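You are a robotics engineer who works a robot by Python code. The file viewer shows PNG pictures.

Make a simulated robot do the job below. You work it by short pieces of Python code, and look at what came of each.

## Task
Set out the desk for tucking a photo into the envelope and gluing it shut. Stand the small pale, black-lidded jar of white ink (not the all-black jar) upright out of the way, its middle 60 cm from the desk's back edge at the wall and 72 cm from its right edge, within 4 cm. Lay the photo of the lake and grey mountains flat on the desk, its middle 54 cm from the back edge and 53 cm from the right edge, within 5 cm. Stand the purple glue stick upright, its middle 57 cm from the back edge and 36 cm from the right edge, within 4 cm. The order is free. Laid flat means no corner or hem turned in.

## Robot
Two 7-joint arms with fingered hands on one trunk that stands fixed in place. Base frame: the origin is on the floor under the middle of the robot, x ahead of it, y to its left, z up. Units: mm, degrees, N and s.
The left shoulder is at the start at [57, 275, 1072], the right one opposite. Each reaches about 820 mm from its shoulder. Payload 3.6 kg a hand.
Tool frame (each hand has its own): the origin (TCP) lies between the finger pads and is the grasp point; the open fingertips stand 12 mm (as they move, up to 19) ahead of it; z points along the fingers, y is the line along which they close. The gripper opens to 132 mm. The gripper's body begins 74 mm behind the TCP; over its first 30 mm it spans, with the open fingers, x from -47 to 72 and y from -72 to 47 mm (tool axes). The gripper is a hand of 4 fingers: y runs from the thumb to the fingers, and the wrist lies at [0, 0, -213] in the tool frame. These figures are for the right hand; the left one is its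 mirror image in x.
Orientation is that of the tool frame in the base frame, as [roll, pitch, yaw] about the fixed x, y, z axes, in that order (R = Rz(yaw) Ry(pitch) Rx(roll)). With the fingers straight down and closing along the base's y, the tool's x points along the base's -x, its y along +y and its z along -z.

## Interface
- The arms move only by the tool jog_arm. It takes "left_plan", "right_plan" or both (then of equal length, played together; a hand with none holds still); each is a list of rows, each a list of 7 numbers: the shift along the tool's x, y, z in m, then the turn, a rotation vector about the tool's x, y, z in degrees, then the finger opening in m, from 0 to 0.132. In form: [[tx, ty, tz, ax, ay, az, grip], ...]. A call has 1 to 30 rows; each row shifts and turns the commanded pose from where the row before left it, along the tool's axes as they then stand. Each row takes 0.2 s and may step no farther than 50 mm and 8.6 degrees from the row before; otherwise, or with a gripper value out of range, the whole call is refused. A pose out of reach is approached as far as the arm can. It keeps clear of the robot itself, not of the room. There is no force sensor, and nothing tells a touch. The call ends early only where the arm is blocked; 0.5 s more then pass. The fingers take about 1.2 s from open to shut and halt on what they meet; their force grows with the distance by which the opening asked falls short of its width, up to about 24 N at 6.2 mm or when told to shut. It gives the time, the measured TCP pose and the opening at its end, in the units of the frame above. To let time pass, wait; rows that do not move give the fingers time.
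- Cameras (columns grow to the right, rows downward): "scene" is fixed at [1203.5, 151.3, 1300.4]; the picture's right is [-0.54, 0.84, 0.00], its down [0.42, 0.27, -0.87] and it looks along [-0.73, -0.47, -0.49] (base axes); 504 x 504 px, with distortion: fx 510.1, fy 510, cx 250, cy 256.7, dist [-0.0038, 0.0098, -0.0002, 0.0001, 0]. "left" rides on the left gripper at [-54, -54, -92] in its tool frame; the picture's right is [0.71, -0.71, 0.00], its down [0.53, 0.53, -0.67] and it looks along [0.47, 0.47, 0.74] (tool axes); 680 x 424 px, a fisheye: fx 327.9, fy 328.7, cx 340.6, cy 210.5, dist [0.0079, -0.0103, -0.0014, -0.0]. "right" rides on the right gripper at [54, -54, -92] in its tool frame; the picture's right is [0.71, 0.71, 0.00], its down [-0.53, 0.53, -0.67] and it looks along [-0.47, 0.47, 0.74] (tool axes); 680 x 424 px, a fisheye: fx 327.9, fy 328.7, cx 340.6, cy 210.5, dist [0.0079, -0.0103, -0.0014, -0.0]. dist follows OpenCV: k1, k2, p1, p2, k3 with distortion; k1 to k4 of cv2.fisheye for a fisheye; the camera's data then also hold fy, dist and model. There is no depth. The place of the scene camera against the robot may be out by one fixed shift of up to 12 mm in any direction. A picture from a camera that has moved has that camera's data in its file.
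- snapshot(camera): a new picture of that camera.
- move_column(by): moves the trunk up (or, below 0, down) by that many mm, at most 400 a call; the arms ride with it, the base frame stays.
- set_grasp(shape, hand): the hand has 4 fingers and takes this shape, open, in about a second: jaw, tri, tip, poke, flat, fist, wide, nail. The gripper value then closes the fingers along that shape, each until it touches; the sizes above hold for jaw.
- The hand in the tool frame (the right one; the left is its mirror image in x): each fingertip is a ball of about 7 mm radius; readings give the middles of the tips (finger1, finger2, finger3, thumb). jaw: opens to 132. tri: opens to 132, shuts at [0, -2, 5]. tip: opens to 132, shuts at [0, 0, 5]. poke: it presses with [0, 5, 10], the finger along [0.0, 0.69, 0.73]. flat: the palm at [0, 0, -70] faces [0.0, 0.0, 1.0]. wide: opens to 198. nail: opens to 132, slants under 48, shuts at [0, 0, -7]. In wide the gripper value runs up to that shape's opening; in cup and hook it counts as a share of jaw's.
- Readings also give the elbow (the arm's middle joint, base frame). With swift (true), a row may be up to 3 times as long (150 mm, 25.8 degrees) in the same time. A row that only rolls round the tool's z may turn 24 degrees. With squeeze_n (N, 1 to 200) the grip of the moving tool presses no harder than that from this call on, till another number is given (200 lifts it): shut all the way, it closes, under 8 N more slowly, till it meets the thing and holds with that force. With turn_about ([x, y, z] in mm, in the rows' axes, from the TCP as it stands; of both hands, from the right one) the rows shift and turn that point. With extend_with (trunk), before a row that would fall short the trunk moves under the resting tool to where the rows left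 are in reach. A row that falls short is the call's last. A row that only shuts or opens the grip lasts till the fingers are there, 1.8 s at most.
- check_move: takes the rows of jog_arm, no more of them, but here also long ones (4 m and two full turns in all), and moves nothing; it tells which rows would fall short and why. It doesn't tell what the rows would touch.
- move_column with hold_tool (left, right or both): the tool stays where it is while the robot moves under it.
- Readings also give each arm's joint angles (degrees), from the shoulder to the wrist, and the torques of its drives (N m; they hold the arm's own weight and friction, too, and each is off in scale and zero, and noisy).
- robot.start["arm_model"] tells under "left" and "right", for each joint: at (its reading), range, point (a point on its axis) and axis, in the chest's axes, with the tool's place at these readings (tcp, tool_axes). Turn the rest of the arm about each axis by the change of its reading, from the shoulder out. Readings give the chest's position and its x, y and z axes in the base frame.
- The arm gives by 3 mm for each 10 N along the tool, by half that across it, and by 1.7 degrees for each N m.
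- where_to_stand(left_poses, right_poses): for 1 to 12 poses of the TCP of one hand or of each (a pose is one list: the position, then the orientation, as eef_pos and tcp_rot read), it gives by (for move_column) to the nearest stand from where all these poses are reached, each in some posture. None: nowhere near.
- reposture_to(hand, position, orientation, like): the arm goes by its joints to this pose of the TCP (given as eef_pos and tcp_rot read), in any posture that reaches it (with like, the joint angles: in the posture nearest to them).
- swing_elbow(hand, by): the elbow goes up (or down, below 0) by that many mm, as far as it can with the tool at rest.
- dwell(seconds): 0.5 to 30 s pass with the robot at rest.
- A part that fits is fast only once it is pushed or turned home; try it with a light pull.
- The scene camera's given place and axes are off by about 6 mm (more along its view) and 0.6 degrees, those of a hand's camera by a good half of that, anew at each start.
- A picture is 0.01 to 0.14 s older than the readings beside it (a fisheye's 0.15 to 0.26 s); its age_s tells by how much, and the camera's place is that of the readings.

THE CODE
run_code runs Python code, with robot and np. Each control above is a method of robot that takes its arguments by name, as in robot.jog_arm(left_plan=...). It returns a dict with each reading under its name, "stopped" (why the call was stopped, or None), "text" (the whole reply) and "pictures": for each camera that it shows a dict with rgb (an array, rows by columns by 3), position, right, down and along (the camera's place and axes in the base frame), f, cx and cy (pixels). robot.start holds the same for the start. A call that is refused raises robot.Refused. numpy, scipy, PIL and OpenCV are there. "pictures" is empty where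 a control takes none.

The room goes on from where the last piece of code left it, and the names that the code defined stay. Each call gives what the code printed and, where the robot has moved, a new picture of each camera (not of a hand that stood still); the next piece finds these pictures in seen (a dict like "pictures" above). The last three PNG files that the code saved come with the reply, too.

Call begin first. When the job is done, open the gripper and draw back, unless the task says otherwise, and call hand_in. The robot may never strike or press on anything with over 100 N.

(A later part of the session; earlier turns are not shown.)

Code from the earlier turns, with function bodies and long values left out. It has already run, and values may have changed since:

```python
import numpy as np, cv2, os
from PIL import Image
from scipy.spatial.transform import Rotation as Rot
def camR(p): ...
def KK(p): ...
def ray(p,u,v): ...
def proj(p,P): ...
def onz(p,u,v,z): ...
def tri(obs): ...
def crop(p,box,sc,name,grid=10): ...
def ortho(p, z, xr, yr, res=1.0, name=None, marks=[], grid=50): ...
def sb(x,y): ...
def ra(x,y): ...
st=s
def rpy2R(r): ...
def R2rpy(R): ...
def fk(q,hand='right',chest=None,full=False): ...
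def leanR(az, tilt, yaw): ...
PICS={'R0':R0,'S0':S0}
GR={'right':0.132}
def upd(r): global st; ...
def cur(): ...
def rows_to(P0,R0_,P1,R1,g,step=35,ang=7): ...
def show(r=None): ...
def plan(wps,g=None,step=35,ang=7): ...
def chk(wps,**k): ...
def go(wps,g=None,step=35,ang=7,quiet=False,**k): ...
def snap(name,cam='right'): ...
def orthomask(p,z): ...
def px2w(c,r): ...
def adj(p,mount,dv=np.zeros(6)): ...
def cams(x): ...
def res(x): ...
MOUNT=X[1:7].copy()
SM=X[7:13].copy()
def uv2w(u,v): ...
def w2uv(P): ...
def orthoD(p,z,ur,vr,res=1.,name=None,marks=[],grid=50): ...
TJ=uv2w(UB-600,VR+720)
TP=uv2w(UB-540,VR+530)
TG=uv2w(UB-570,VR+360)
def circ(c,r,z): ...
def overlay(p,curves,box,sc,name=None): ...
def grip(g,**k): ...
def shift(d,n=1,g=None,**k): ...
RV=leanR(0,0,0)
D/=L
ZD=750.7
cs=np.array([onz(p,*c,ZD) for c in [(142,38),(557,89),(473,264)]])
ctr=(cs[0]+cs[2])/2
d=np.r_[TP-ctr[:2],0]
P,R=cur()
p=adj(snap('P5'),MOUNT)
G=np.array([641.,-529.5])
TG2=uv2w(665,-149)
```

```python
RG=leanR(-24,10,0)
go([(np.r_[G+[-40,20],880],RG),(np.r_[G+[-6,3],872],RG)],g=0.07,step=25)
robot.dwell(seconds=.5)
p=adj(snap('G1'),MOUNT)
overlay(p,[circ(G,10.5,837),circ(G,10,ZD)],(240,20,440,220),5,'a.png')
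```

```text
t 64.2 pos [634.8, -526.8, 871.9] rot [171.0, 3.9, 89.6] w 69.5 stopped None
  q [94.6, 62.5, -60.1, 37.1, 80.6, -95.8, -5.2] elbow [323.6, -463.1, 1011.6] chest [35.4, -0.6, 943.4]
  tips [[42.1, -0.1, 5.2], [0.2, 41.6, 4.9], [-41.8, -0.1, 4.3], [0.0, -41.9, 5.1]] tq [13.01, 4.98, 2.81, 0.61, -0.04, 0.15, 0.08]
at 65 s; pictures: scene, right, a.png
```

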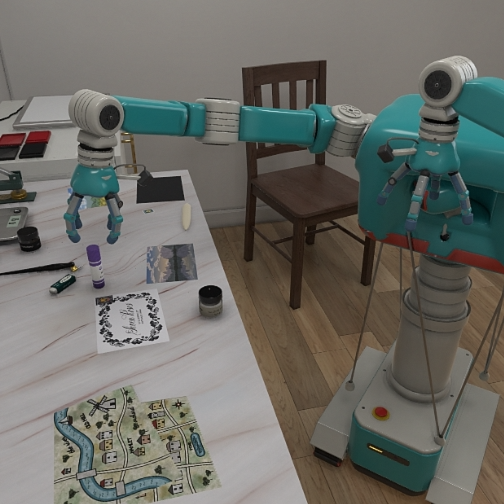

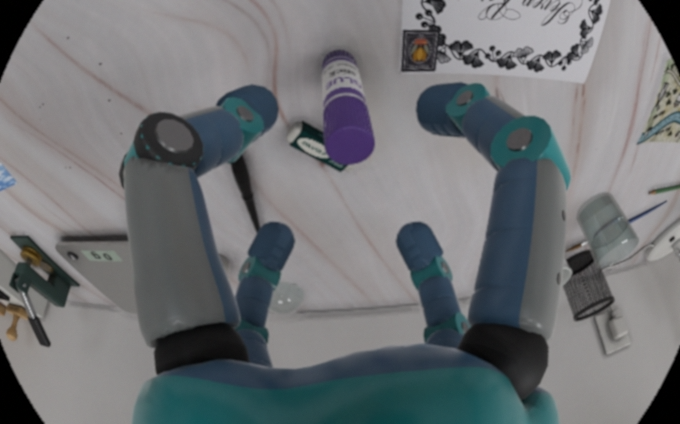

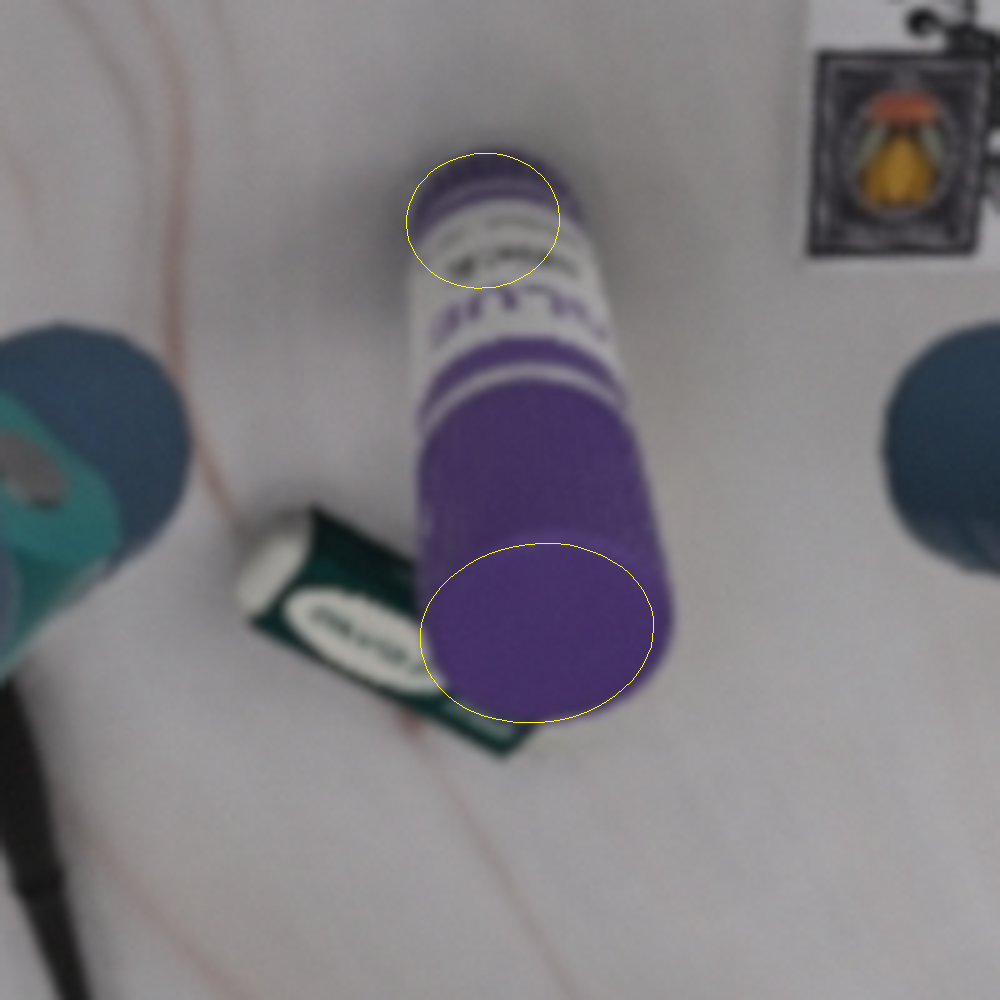

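```python
G=np.array([641.5,-528.6]); GP=np.r_[G,796]-5*RG[:,2]
go([(GP-40*RG[:,2]*[.5,.5,1],RG)],step=12)
go([(GP,RG)],g=0.05,step=10)
robot.dwell(seconds=.5)
p=adj(snap('G2'),MOUNT)
P,R=cur(); tips=np.array(st['right_fingertips'])@R.T+P; print(tips,tips.mean(0))
overlay(p,[circ(G,10.5,837),circ(G,10,ZD),circ(G,10.5,796)],(220,60,480,340),4,'a.png')
```

```text
t 65.7 pos [637.0, -528.4, 841.2] rot [170.9, 3.9, 89.6] w 69.5 stopped None
  q [90.5, 63.0, -59.2, 40.0, 80.8, -92.9, -3.7] elbow [320.7, -467.7, 994.7] chest [35.8, -0.6, 943.4]
  tips [[42.1, -0.1, 5.2], [0.2, 41.6, 4.9], [-41.8, -0.1, 4.3], [0.0, -41.9, 5.1]] tq [13.79, 4.87, 3.07, -0.04, -0.05, 0.04, 0.0]
t 67.2 pos [639.9, -528.1, 799.9] rot [170.8, 4.3, 89.5] w 49.3 stopped None
  q [85.5, 62.5, -58.4, 42.6, 80.4, -88.7, -1.9] elbow [319.1, -471.4, 973.6] chest [35.7, -0.6, 943.4]
  tips [[31.5, -0.1, 4.7], [0.4, 30.9, 4.8], [-31.1, 0.2, 4.7], [0.3, -32.7, 6.6]] tq [13.32, 6.45, 3.48, 0.43, -0.02, 0.16, 0.05]
[[ 640.82 -497.04  792.9 ]
 [ 671.17 -527.96  800.07]
 [ 640.58 -559.47  797.64]
 [ 608.67 -528.41  788.17]] [ 640.31 -528.22  794.69]
at 68 s; pictures: scene, right, a.png
```

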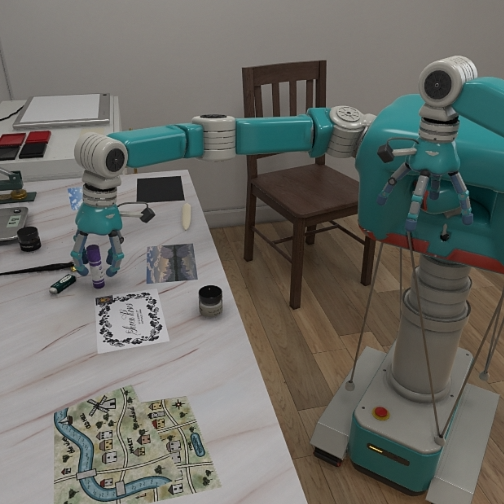

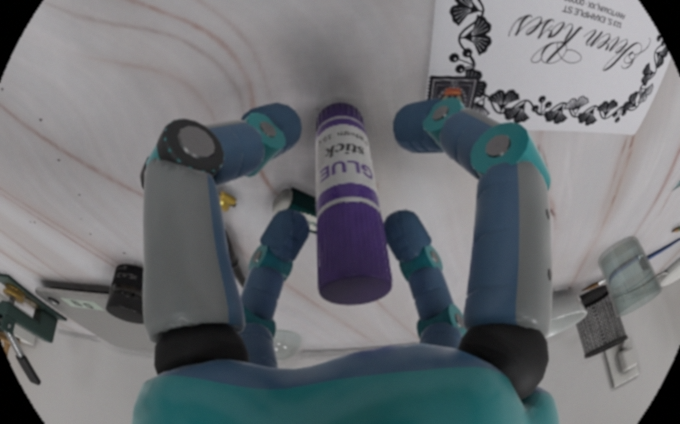

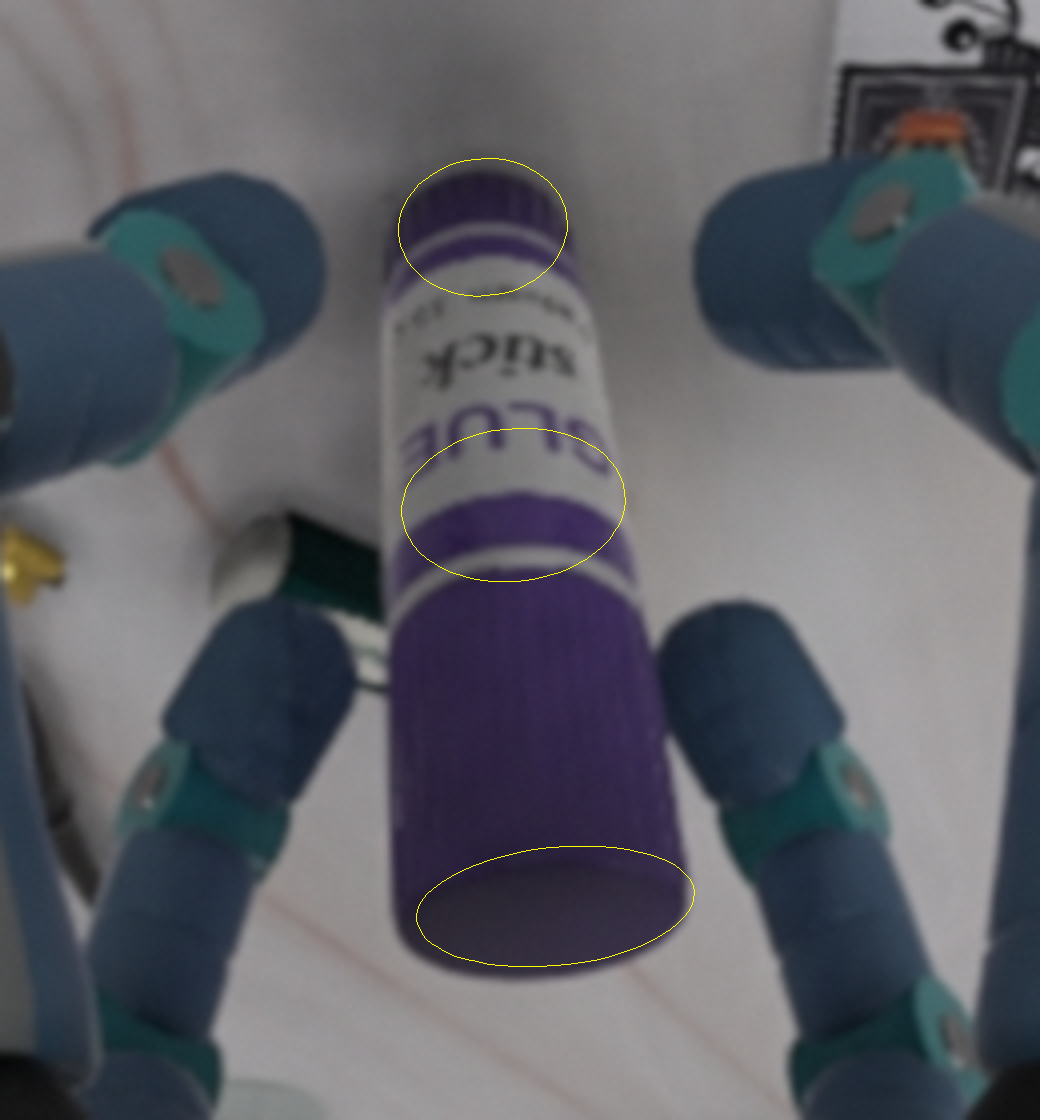

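```python
grip(0.0,squeeze_n=6); upd(robot.dwell(seconds=1)); show()
ZG=cur()[0][2]
p=adj(snap('G3'),MOUNT)
a=overlay(p,[circ(G,10.5,837),circ(G,10,ZD)],(260,60,440,340),4)
b=overlay(adj(PICS['G2'],MOUNT),[circ(G,10.5,837),circ(G,10,ZD)],(260,60,440,340),4)
Image.fromarray(np.hstack([np.array(b),np.array(a)])).save('a.png')
```

```text
t 70.7 pos [640.0, -527.4, 801.3] rot [170.7, 4.3, 89.6] w 17.0 stopped None
  q [85.6, 62.6, -58.4, 42.6, 80.4, -88.7, -2.0] elbow [319.0, -471.6, 974.5] chest [35.8, -0.7, 943.4]
  tips [[15.5, -0.2, 5.0], [-0.3, 18.1, 4.8], [-14.5, 0.8, 5.2], [0.3, -13.1, 5.2]] tq [13.77, 6.14, 3.41, 0.32, -0.03, 0.07, 0.03]
at 71 s; pictures: scene, right, a.png
```

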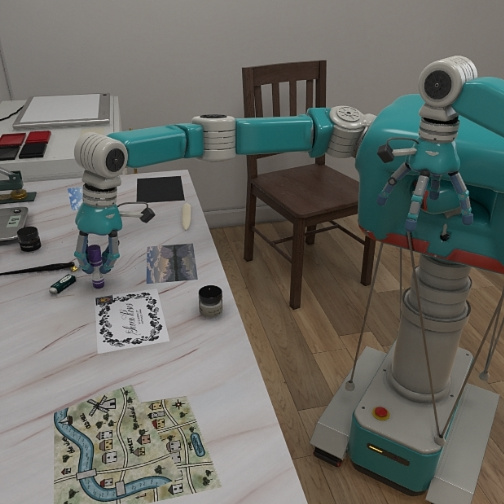

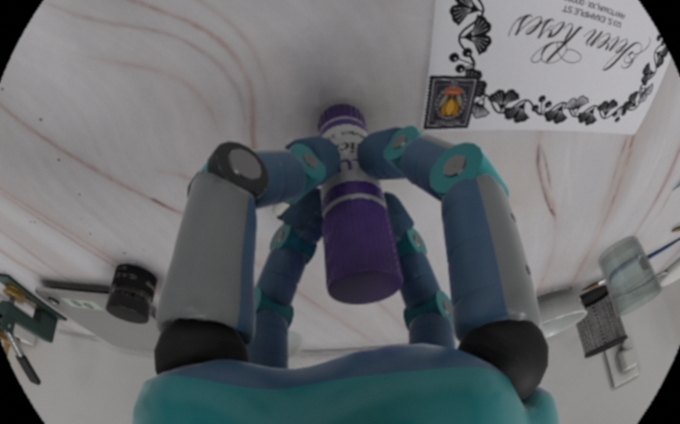

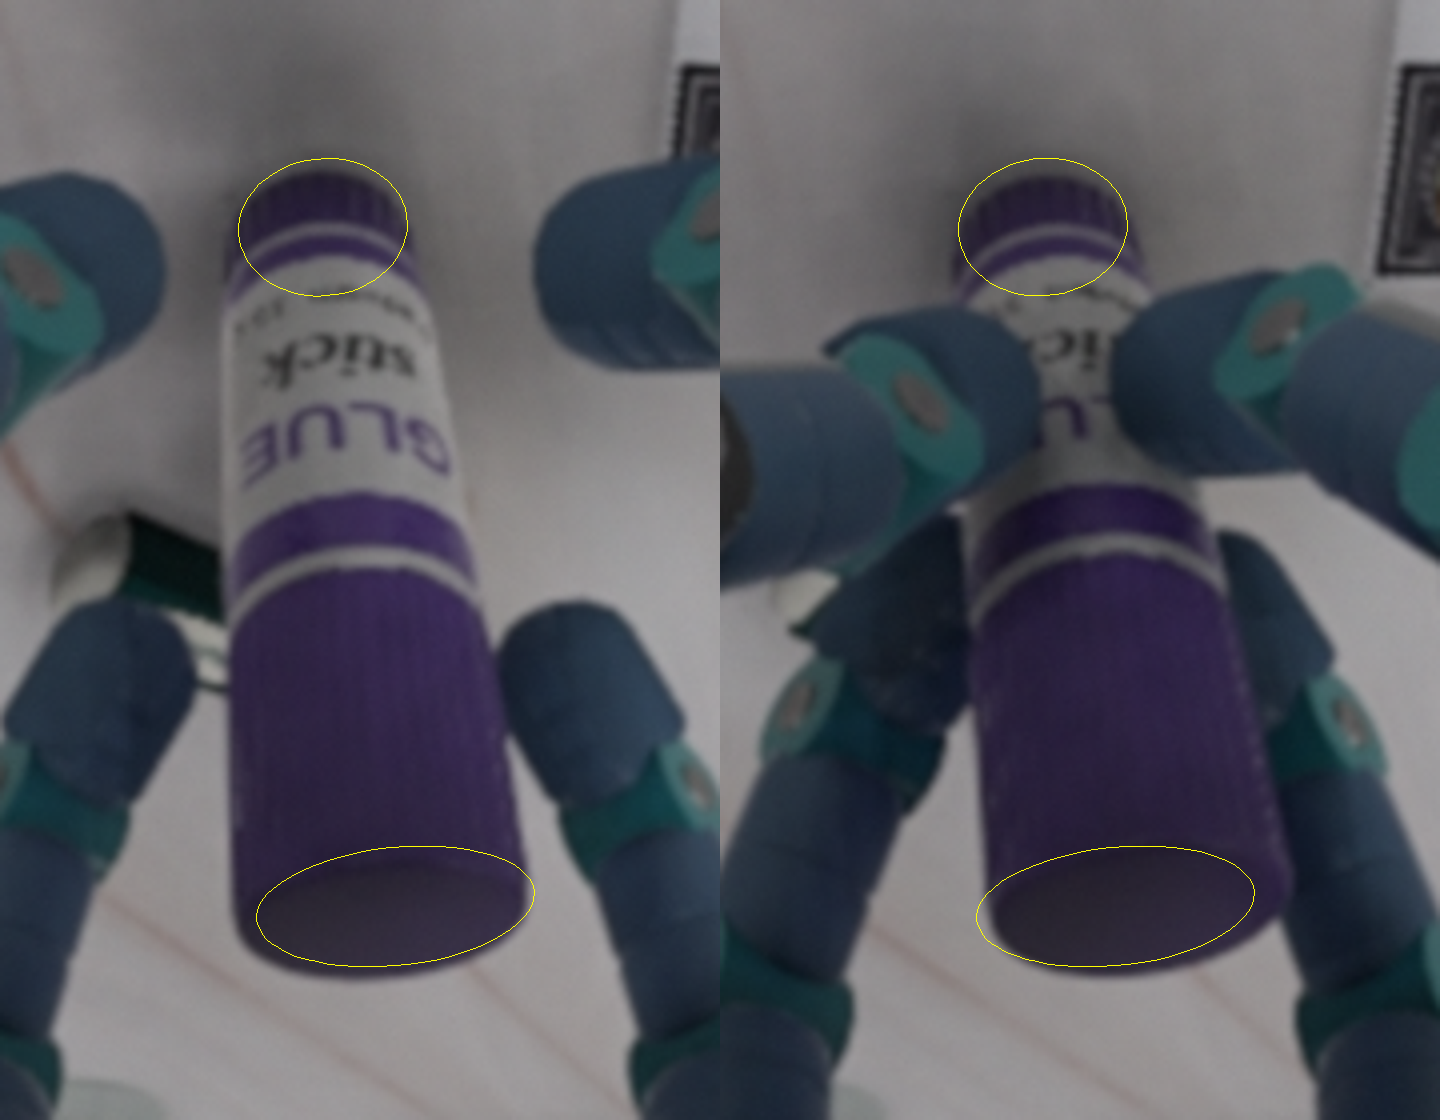

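```python
P,R=cur(); OFF=np.r_[G,ZD]-P; print(OFF)
go([(P+[-2,0,40],RG)],step=8)
print(st['right_gripper_width'])
if st['right_gripper_width']>12:
    go([(np.r_[TG2-OFF[:2],840],RG)],step=20)
    go([(np.r_[TG2-OFF[:2],818],RG)],step=8)
robot.dwell(seconds=.5)
p=adj(snap('G4'),MOUNT)
crop(snap('S3','scene'),(130,140,230,250),10,'b.png')
Image.fromarray(np.hstack([PICS[n]['rgb'][60:340,280:430] for n in('G2','G3','G4')])).resize((1350,840),Image.BICUBIC).save('a.png')
```

```text
[  1.5  -1.2 -50.6]
t 72.7 pos [637.4, -528.0, 840.0] rot [171.0, 3.9, 89.5] w 17.0 stopped None
  q [90.0, 62.5, -57.8, 39.7, 79.7, -93.3, -3.9] elbow [323.1, -465.6, 997.2] chest [35.8, -0.7, 943.4]
  tips [[15.5, -0.2, 5.0], [-0.3, 18.1, 4.8], [-14.5, 0.8, 5.2], [0.3, -13.1, 5.2]] tq [14.17, 4.99, 3.32, 0.34, 0.07, -0.02, 0.01]
17.0
t 76.6 pos [364.4, -574.8, 841.4] rot [171.0, 4.1, 89.6] w 16.8 stopped None
  q [62.2, 124.9, -58.0, 109.3, 110.8, -72.5, 5.8] elbow [45.0, -554.1, 1083.2] chest [35.6, 0.7, 937.9]
  tips [[15.5, -0.2, 5.0], [-0.3, 18.1, 4.8], [-14.5, 0.8, 5.2], [0.3, -13.1, 5.2]] tq [3.57, 6.93, 4.73, -2.51, -0.08, 0.03, 0.03]
t 77.7 pos [362.1, -573.9, 818.1] rot [171.0, 4.1, 89.6] w 16.8 stopped None
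  q [60.6, 124.8, -60.6, 111.2, 109.4, -68.0, 6.6] elbow [44.9, -555.3, 1082.2] chest [35.5, 0.8, 937.9]
  tips [[15.5, -0.2, 5.0], [-0.3, 18.1, 4.8], [-14.5, 0.8, 5.2], [0.3, -13.1, 5.2]] tq [3.41, 7.62, 4.76, -2.41, -0.01, 0.0, 0.04]
at 78 s; pictures: scene, right, b.png, a.png
```

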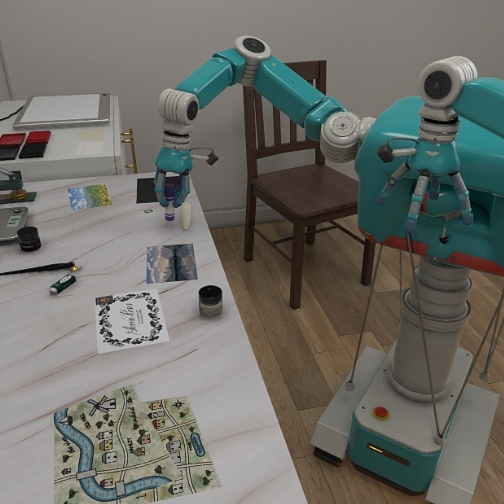

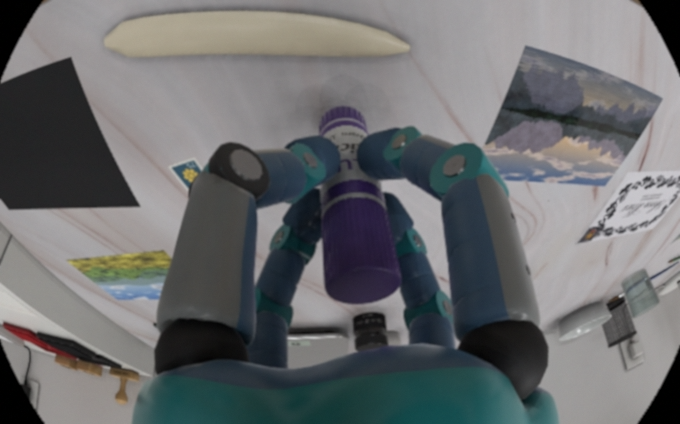

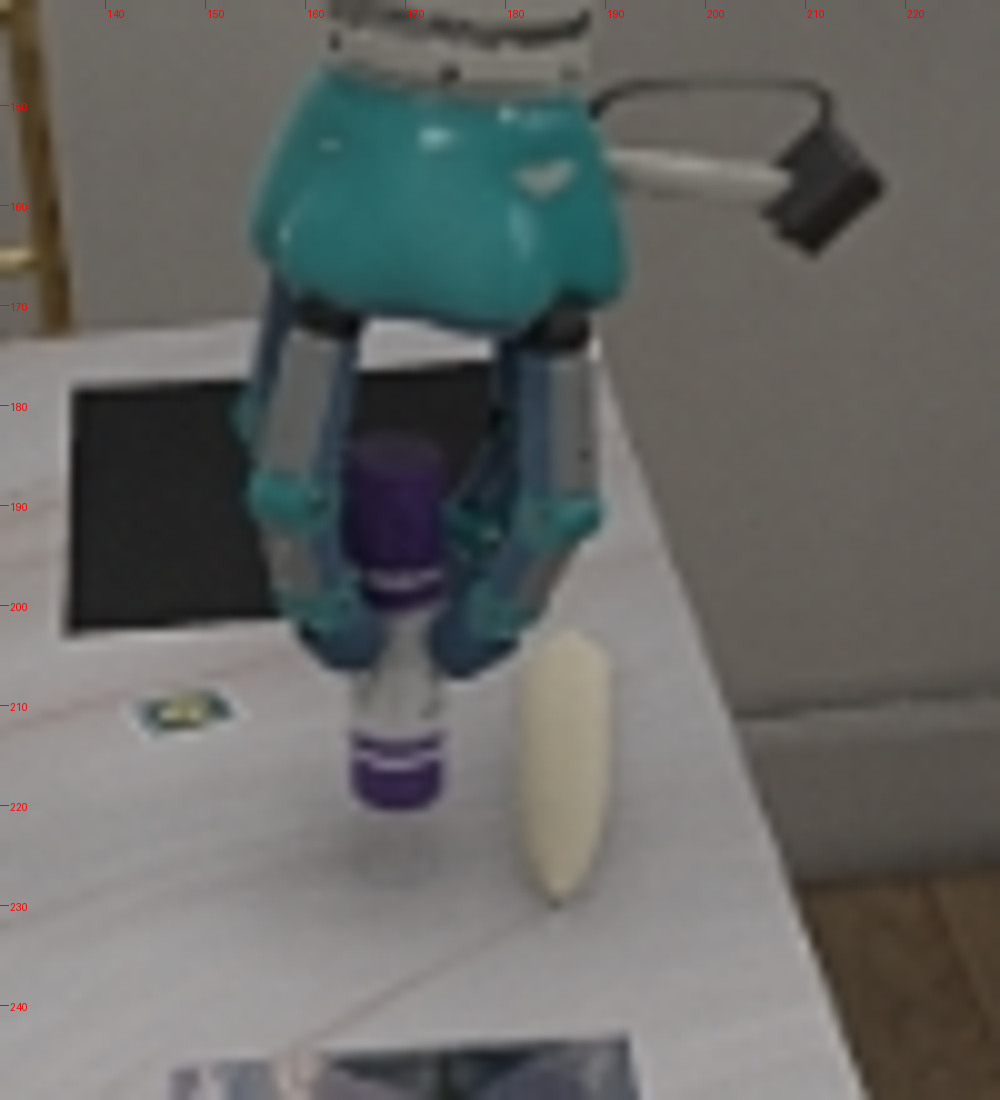

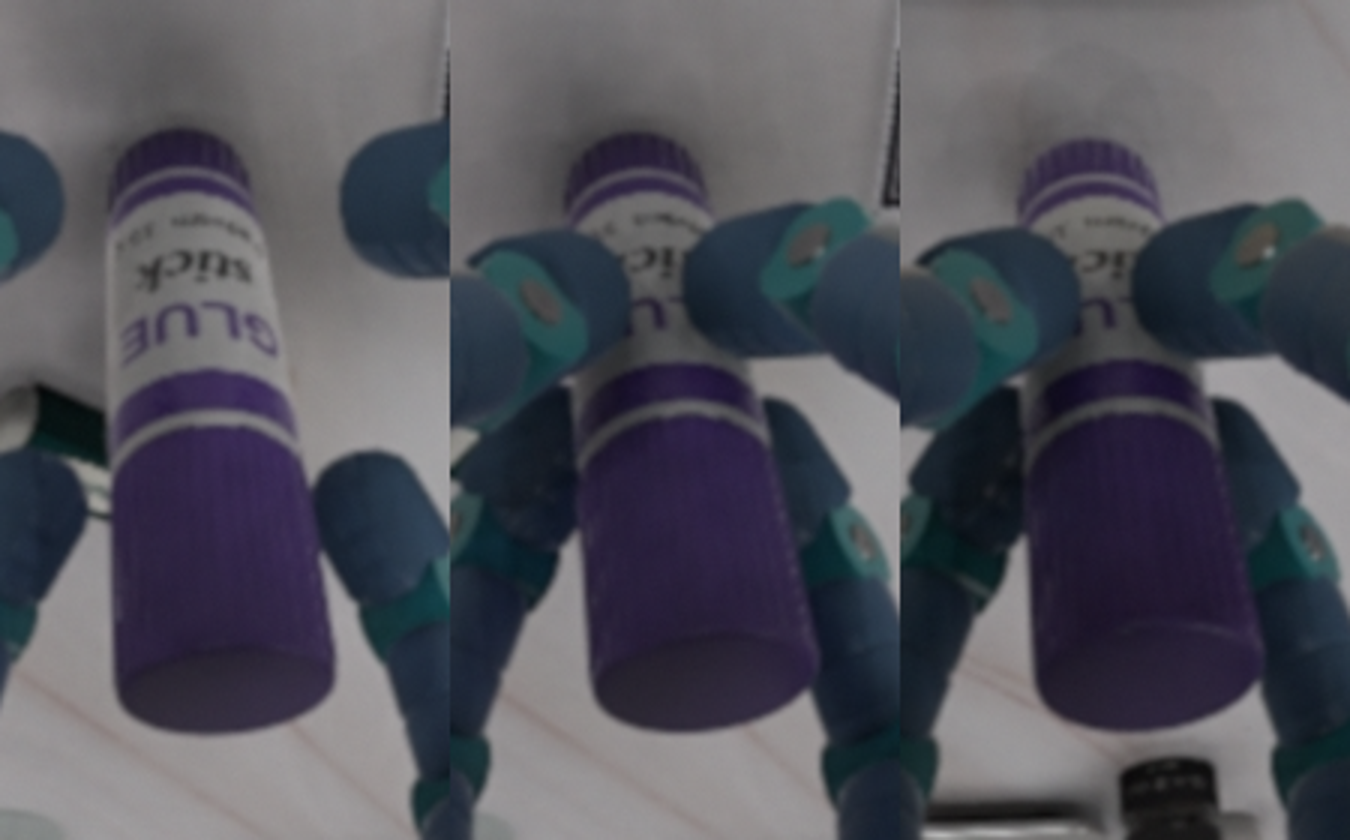

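```python
uh=np.r_[uv2w(1,0),0]; vh=np.r_[uv2w(0,1),0]
ax=np.cross([0,0,1.],uh)
RG2=Rot.from_rotvec(ax*np.radians(3.4)).as_matrix()@RG
P,R=cur()
Pn=np.r_[TG2-uv2w(2.3,1.8),812]
go([(Pn,RG2)],step=4,ang=1)
robot.dwell(seconds=.5)
p=adj(snap('G5'),MOUNT); sp=adj(snap('S4','scene'),SM)
P,R=cur(); tc=(np.array(st['right_fingertips'])@R.T+P).mean(0); print(tc,w2uv(tc))
zb=P[2]-50.6
cv=[circ(tc,11,zb+86.5),circ(tc,9.5,zb)]
overlay(p,cv,(260,60,440,340),4,'a.png')
overlay(sp,cv,(145,170,195,240),14,'b.png')
```

```text
t 79.5 pos [363.1, -577.2, 811.3] rot [172.7, 1.6, 90.1] w 17.4 stopped None
  q [60.4, 123.2, -61.3, 108.2, 111.9, -69.3, 3.7] elbow [53.4, -560.5, 1082.0] chest [35.5, 0.8, 937.9]
  tips [[15.5, -0.2, 5.0], [-0.3, 18.1, 4.8], [-14.5, 0.8, 5.2], [0.3, -13.1, 5.2]] tq [3.29, 7.86, 4.56, -2.02, -0.06, 0.05, 0.06]
[ 365.13 -577.08  806.46] [ 666.24 -149.87]
at 80 s; pictures: scene, right, a.png, b.png
```

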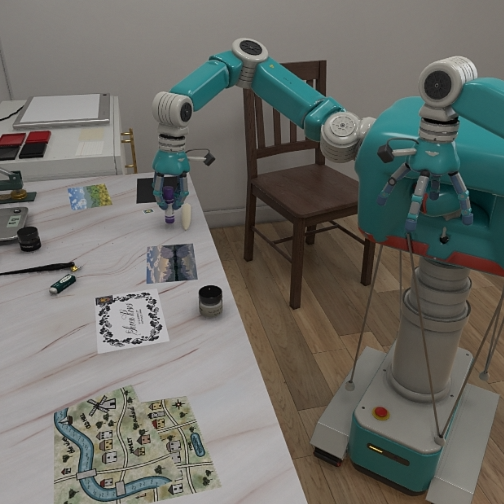

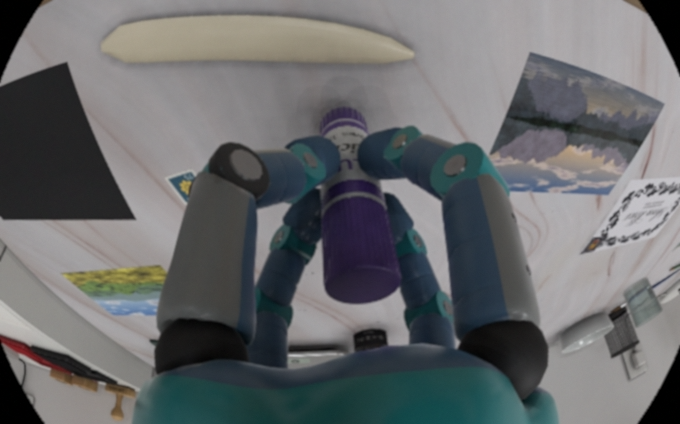

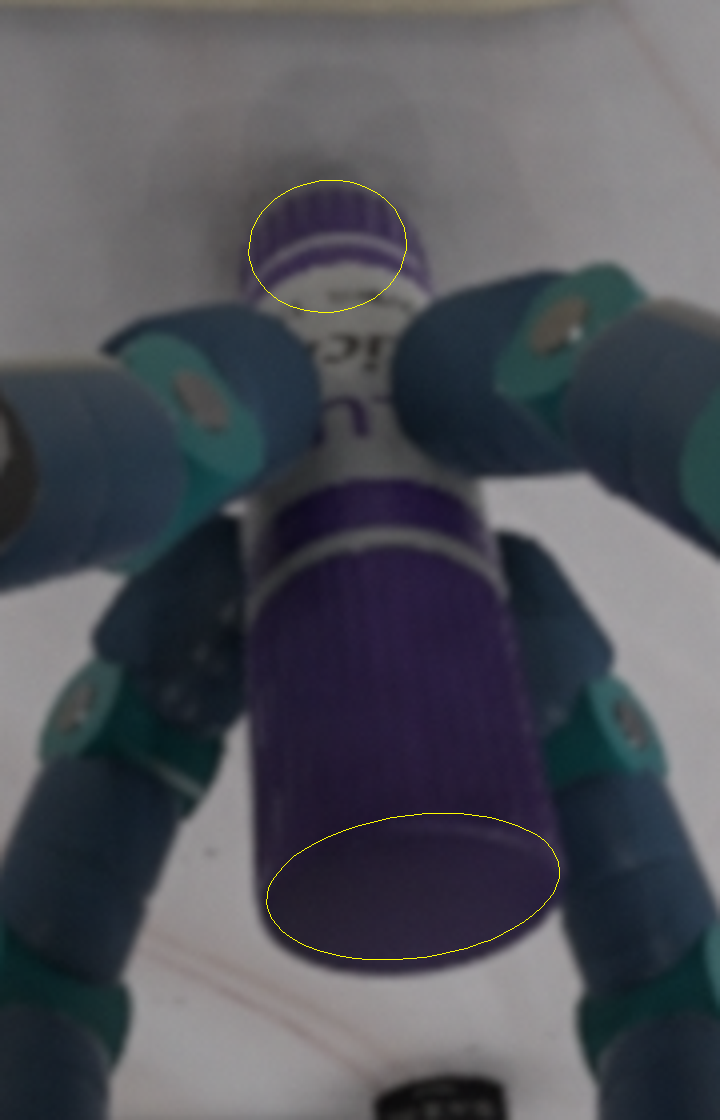

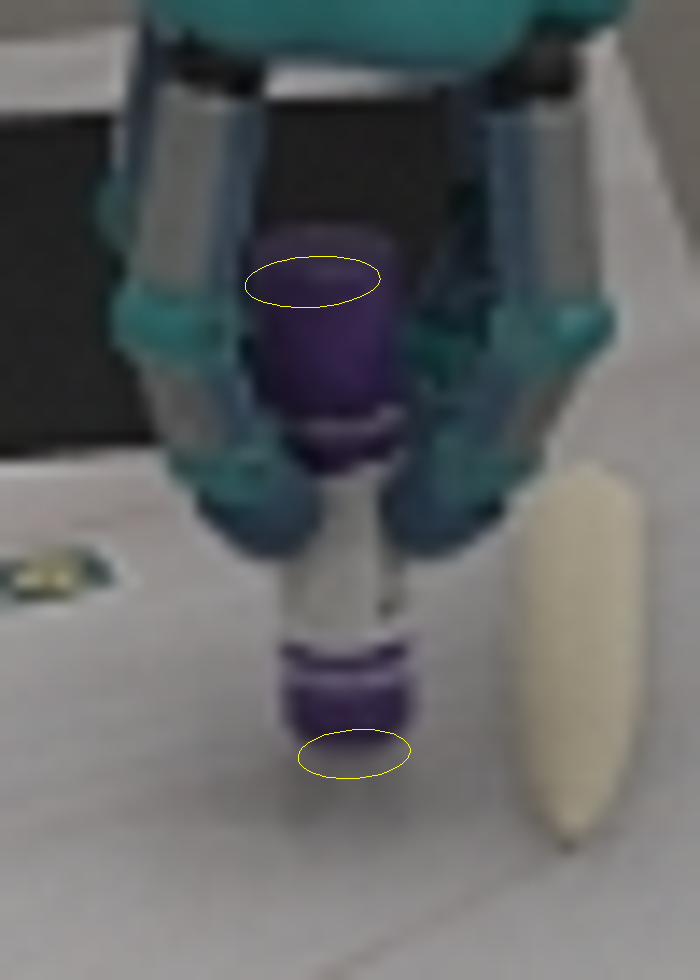

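```python
RG3=Rot.from_rotvec(ax*np.radians(4.2)).as_matrix()@RG
go([(np.r_[Pn[:2],805.5],RG3)],step=3,ang=1)
T0=np.array(st['right_joint torques']); 
for i in range(8):
    shift([0,0,-1.0],1)
    d=np.array(st['right_joint torques'])-T0
    print('   ',d[:4],st['right_fingertips'])
    if d[0]+d[1]+d[2]<-1.2 or st['right_eef_pos'][2]<799.3: break
p=adj(snap('G6'),MOUNT)
Image.fromarray(np.hstack([PICS[n]['rgb'][60:340,280:430] for n in('G2','G5','G6')])).resize((1350,840),Image.BICUBIC).save('a.png')
```

```text
t 81.1 pos [363.2, -574.1, 806.1] rot [174.2, 1.4, 90.1] w 17.3 stopped None
  q [59.9, 122.1, -61.1, 107.8, 111.6, -70.5, 4.2] elbow [54.5, -560.0, 1077.5] chest [35.5, 0.8, 937.9]
  tips [[15.5, -0.2, 5.0], [0.1, 18.3, 3.8], [-14.5, 0.8, 5.2], [0.3, -13.1, 5.2]] tq [3.44, 7.7, 4.79, -2.32, -0.01, 0.06, 0.03]
[361.2, -575.2, 804.8] [174.2, 1.4, 90.1] [3.41, 8.35, 4.64, -2.18, 0.0, 0.02, 0.04] 17.6 None
    [-0.03  0.65 -0.15  0.14] [[15.5, -0.2, 5.0], [0.1, 18.3, 3.8], [-14.5, 0.8, 5.2], [0.3, -13.1, 5.2]]
[363.1, -575.3, 804.0] [174.2, 1.4, 90.1] [3.57, 7.78, 4.73, -2.2, 0.0, 0.0, 0.01] 17.6 None
    [ 0.13  0.08 -0.06  0.12] [[15.5, -0.2, 5.0], [0.1, 17.8, 4.8], [-14.5, 0.8, 5.2], [0.3, -13.1, 5.2]]
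[361.1, -575.3, 802.7] [174.2, 1.4, 90.1] [3.43, 8.17, 4.58, -2.08, 0.01, -0.02, 0.01] 17.6 None
    [-0.01  0.47 -0.21  0.24] [[15.5, -0.2, 5.0], [0.1, 17.8, 4.8], [-14.5, 0.8, 5.2], [0.3, -13.1, 5.2]]
[361.9, -574.3, 803.5] [174.2, 1.4, 90.1] [3.57, 7.7, 4.78, -2.33, -0.02, 0.0, 0.04] 18.0 None
    [ 0.13  0.   -0.01 -0.01] [[15.5, -0.2, 5.0], [0.1, 17.8, 4.8], [-14.5, 0.8, 5.2], [0.3, -13.1, 5.2]]
[361.8, -574.2, 802.1] [174.2, 1.4, 90.1] [3.55, 7.78, 4.58, -2.14, -0.01, 0.0, 0.02] 18.0 None
    [ 0.11  0.08 -0.21  0.18] [[15.5, -0.2, 5.0], [0.1, 17.8, 4.8], [-14.5, 0.8, 5.2], [0.3, -13.1, 5.2]]
[361.9, -575.3, 798.8] [174.2, 1.4, 90.1] [3.14, 7.55, 4.59, -1.98, -0.11, 0.1, 0.05] 18.0 None
    [-0.3  -0.15 -0.2   0.34] [[15.5, -0.2, 5.0], [0.1, 17.8, 4.8], [-14.5, 0.8, 5.2], [0.3, -13.1, 5.2]]
at 85 s; pictures: scene, right, a.png
```

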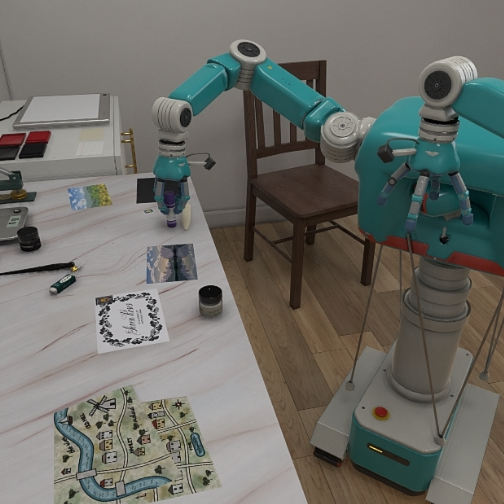

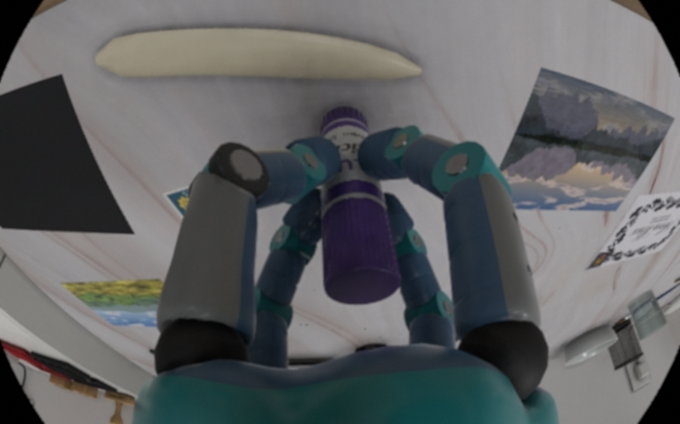

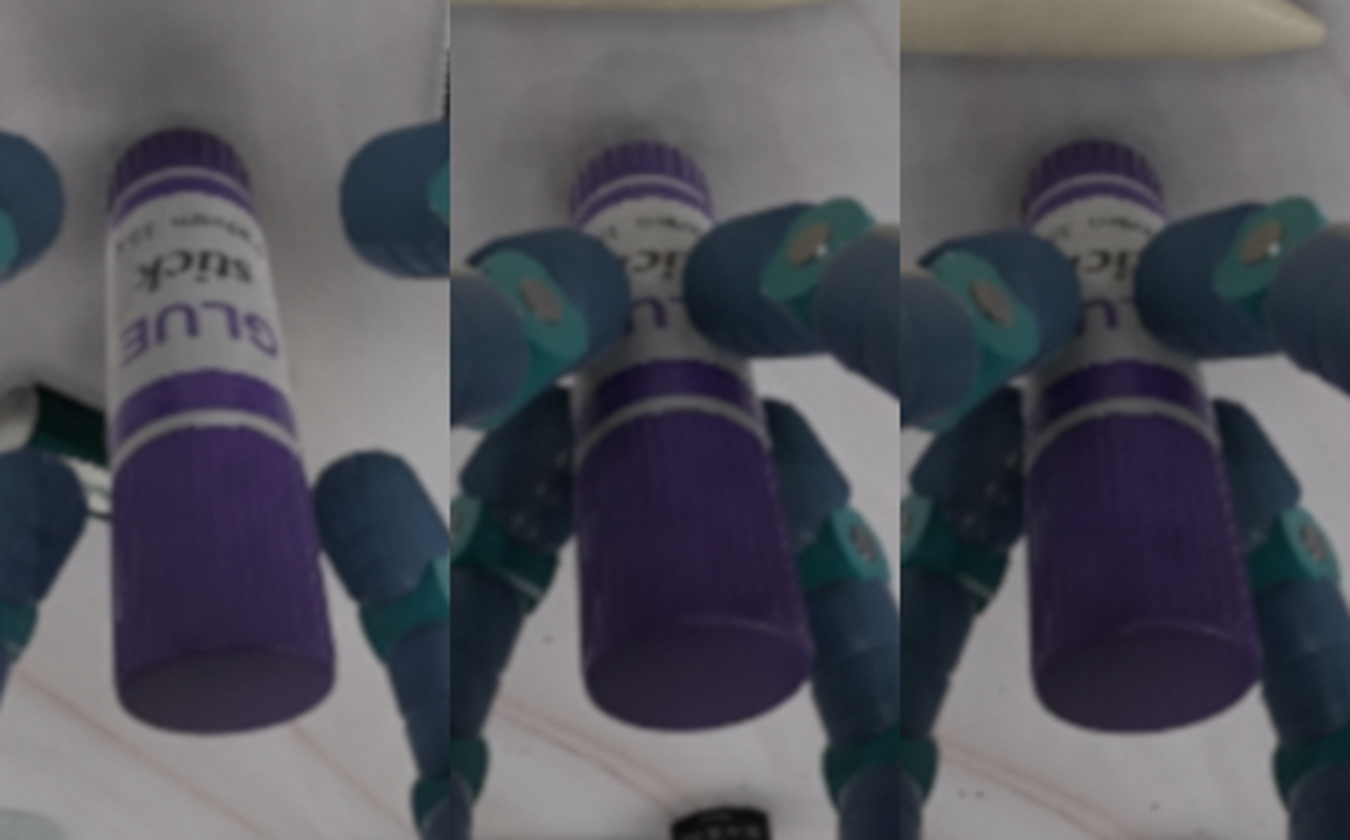

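```python
shift([0,0,-0.7],1)
d=np.array(st['right_joint torques'])-T0; print(d)
if d[0]+d[1]+d[2]<-0.9:
    rows=[[0,0,0,0,0,0,g] for g in (0.018,0.022,0.026,0.032,0.040,0.052)]
    upd(robot.jog_arm(right_plan=rows)); GR['right']=0.052
    upd(robot.dwell(seconds=1)); show()
```

```text
[361.9, -575.2, 798.8] [174.2, 1.4, 90.1] [3.48, 7.92, 4.51, -1.99, 0.02, 0.05, 0.03] 17.4 None
[ 0.04  0.22 -0.28  0.33  0.03 -0.01  0.  ]
at 86 s; pictures: scene
```

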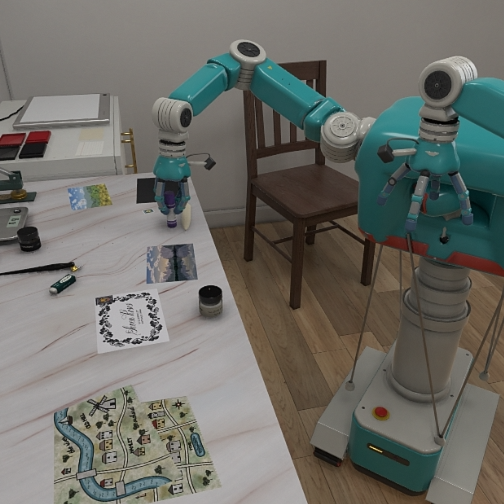

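```python
snap('G7')
shift([0,0,-1.2],1); robot.dwell(seconds=.5)
d=np.array(st['right_joint torques'])-T0; print(d)
snap('G8')
Image.fromarray(np.hstack([PICS[n]['rgb'][60:340,280:430] for n in('G5','G7','G8')])).resize((1350,840),Image.BICUBIC).save('a.png')
for n in ('G6','G7','G8'):
    g=lambda n:cv2.cvtColor(PICS[n]['rgb'],cv2.COLOR_RGB2GRAY).astype(np.float32)
    cc=cv2.matchTemplate(g(n)[168:215,328:382],g('G5')[176:207,336:374],cv2.TM_CCOEFF_NORMED); print(n,np.array(cv2.minMaxLoc(cc)[3])-8)
```

```text
[361.7, -575.6, 798.5] [174.2, 1.3, 90.1] [3.11, 7.96, 4.36, -2.11, -0.04, -0.03, 0.04] 17.4 None
[-0.33  0.26 -0.43  0.21 -0.03 -0.09  0.01]
G6 [0 1]
G7 [0 1]
G8 [1 2]
at 87 s; pictures: scene, a.png
```

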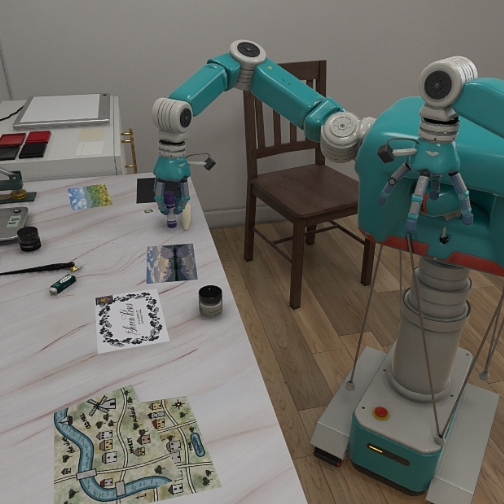

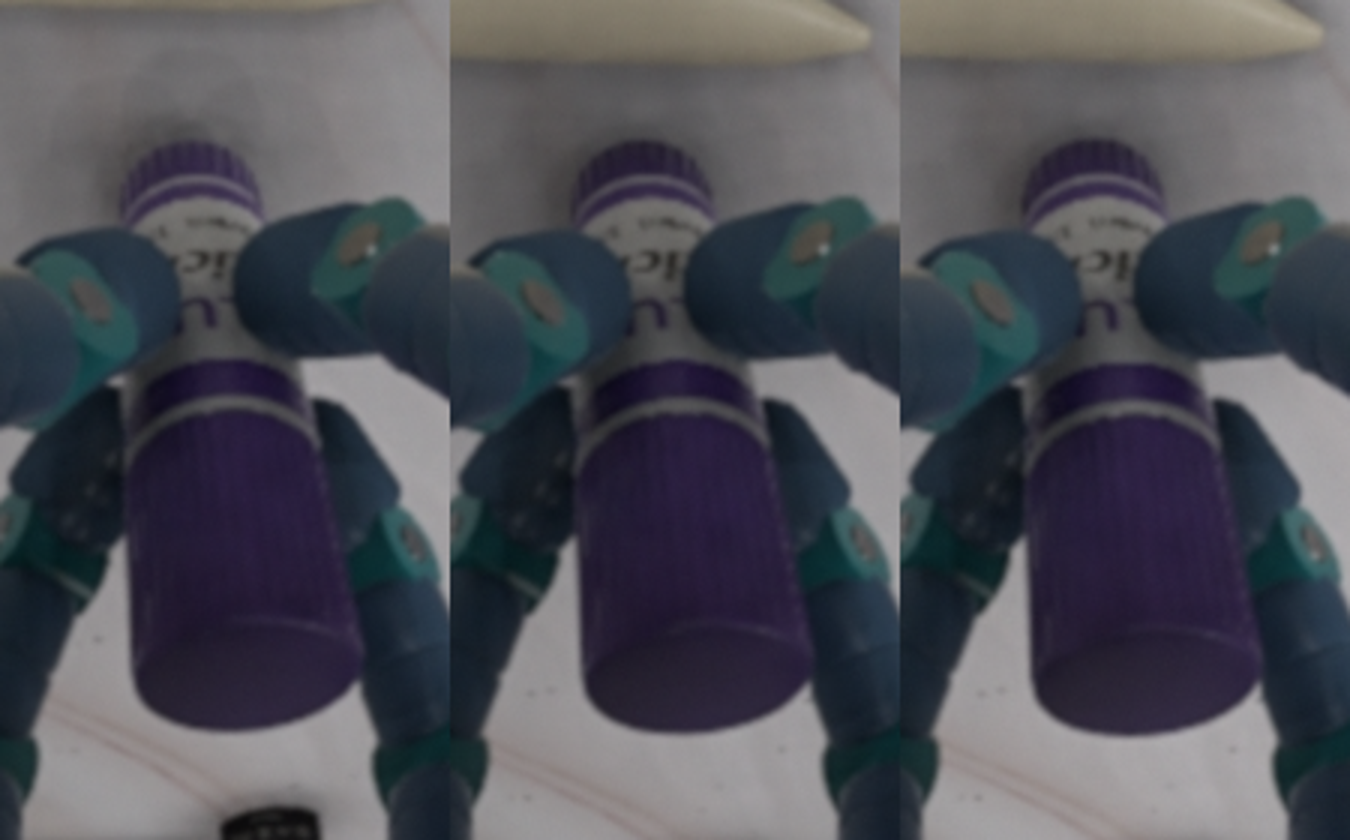

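```python
rows=[[0,0,0,0,0,0,g] for g in (0.019,0.023,0.027,0.032,0.038)]
upd(robot.jog_arm(right_plan=rows)); GR['right']=0.038
upd(robot.dwell(seconds=1)); show()
```

```text
t 90.2 pos [363.0, -574.0, 798.4] rot [174.2, 1.4, 90.2] w 38.7 stopped None
  q [59.4, 121.9, -61.8, 108.2, 111.2, -69.2, 4.4] elbow [60.2, -562.8, 1071.0] chest [35.6, 0.7, 937.9]
  tips [[26.4, 0.3, 4.8], [-0.9, 25.8, 5.3], [-24.9, 0.0, 5.1], [0.4, -25.7, 4.4]] tq [3.69, 7.87, 4.62, -2.06, -0.02, 0.03, 0.05]
at 90 s; pictures: scene, right
```

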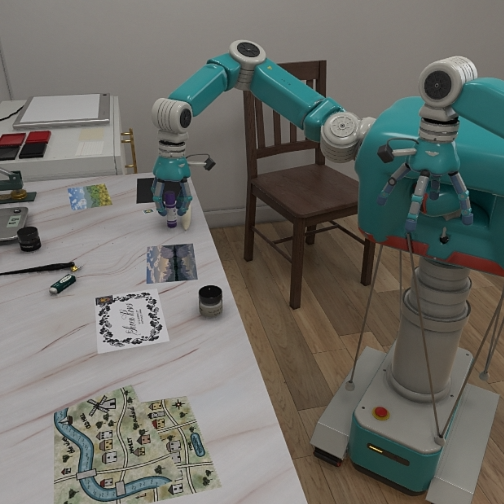

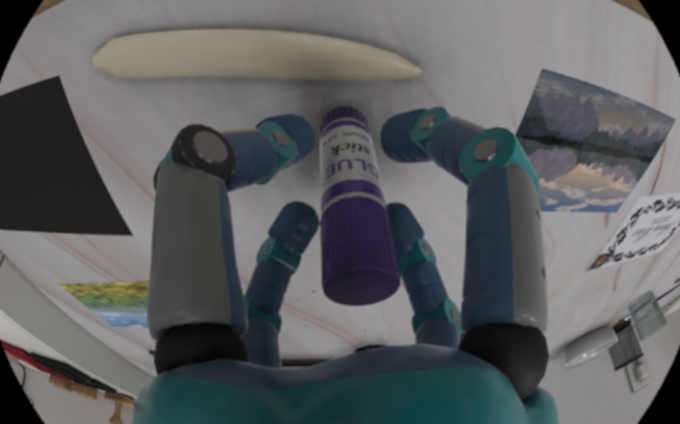

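```python
grip(0.085)
P,R=cur()
go([(P+[0,0,100],R)],step=14)
wp=[(np.r_[uv2w(560,-60),930],RV)]
c=chk(wp)
if 'every row is in reach' in c['text']:
    go(wp,g=0.132,step=25)
    robot.dwell(seconds=.5)
    p=adj(snap('F1'),MOUNT)
    orthoD(p,ZD,(540,1000),(-550,350),.65,'a.png',marks=[w2uv(TP),w2uv(TJ),w2uv(TG)])
```

```text
t 93.2 pos [362.2, -575.7, 898.4] rot [174.1, 1.4, 90.1] w 83.7 stopped None
  q [64.1, 122.7, -49.7, 101.1, 115.2, -87.4, 2.9] elbow [50.7, -559.8, 1081.7] chest [35.5, 0.7, 937.9]
  tips [[49.4, 0.1, 5.0], [0.4, 48.9, 5.4], [-49.5, 0.3, 4.9], [0.3, -48.9, 5.3]] tq [3.64, 6.82, 4.68, -2.39, -0.01, -0.02, 0.02]
every row is in reach
right fingertips at the last pose, as now bent (base frame): [[354.0, -389.0, 925.0], [403.0, -438.0, 925.0], [354.0, -487.0, 925.0], [305.0, -438.0, 925.0]]
t 94.9 pos [355.7, -437.5, 930.0] rot [180.0, 0.0, 89.6] w 131.9 stopped None
  q [69.4, 107.9, -32.0, 113.7, 117.8, -106.2, 34.8] elbow [116.2, -571.8, 1049.1] chest [35.5, 0.7, 937.9]
  tips [[72.3, 0.4, 4.4], [0.2, 72.6, 5.7], [-73.5, -0.2, 4.6], [0.1, -73.1, 6.7]] tq [5.52, 5.4, 4.41, -2.33, 0.0, -0.14, 0.08]
at 95 s; pictures: scene, right, a.png
```

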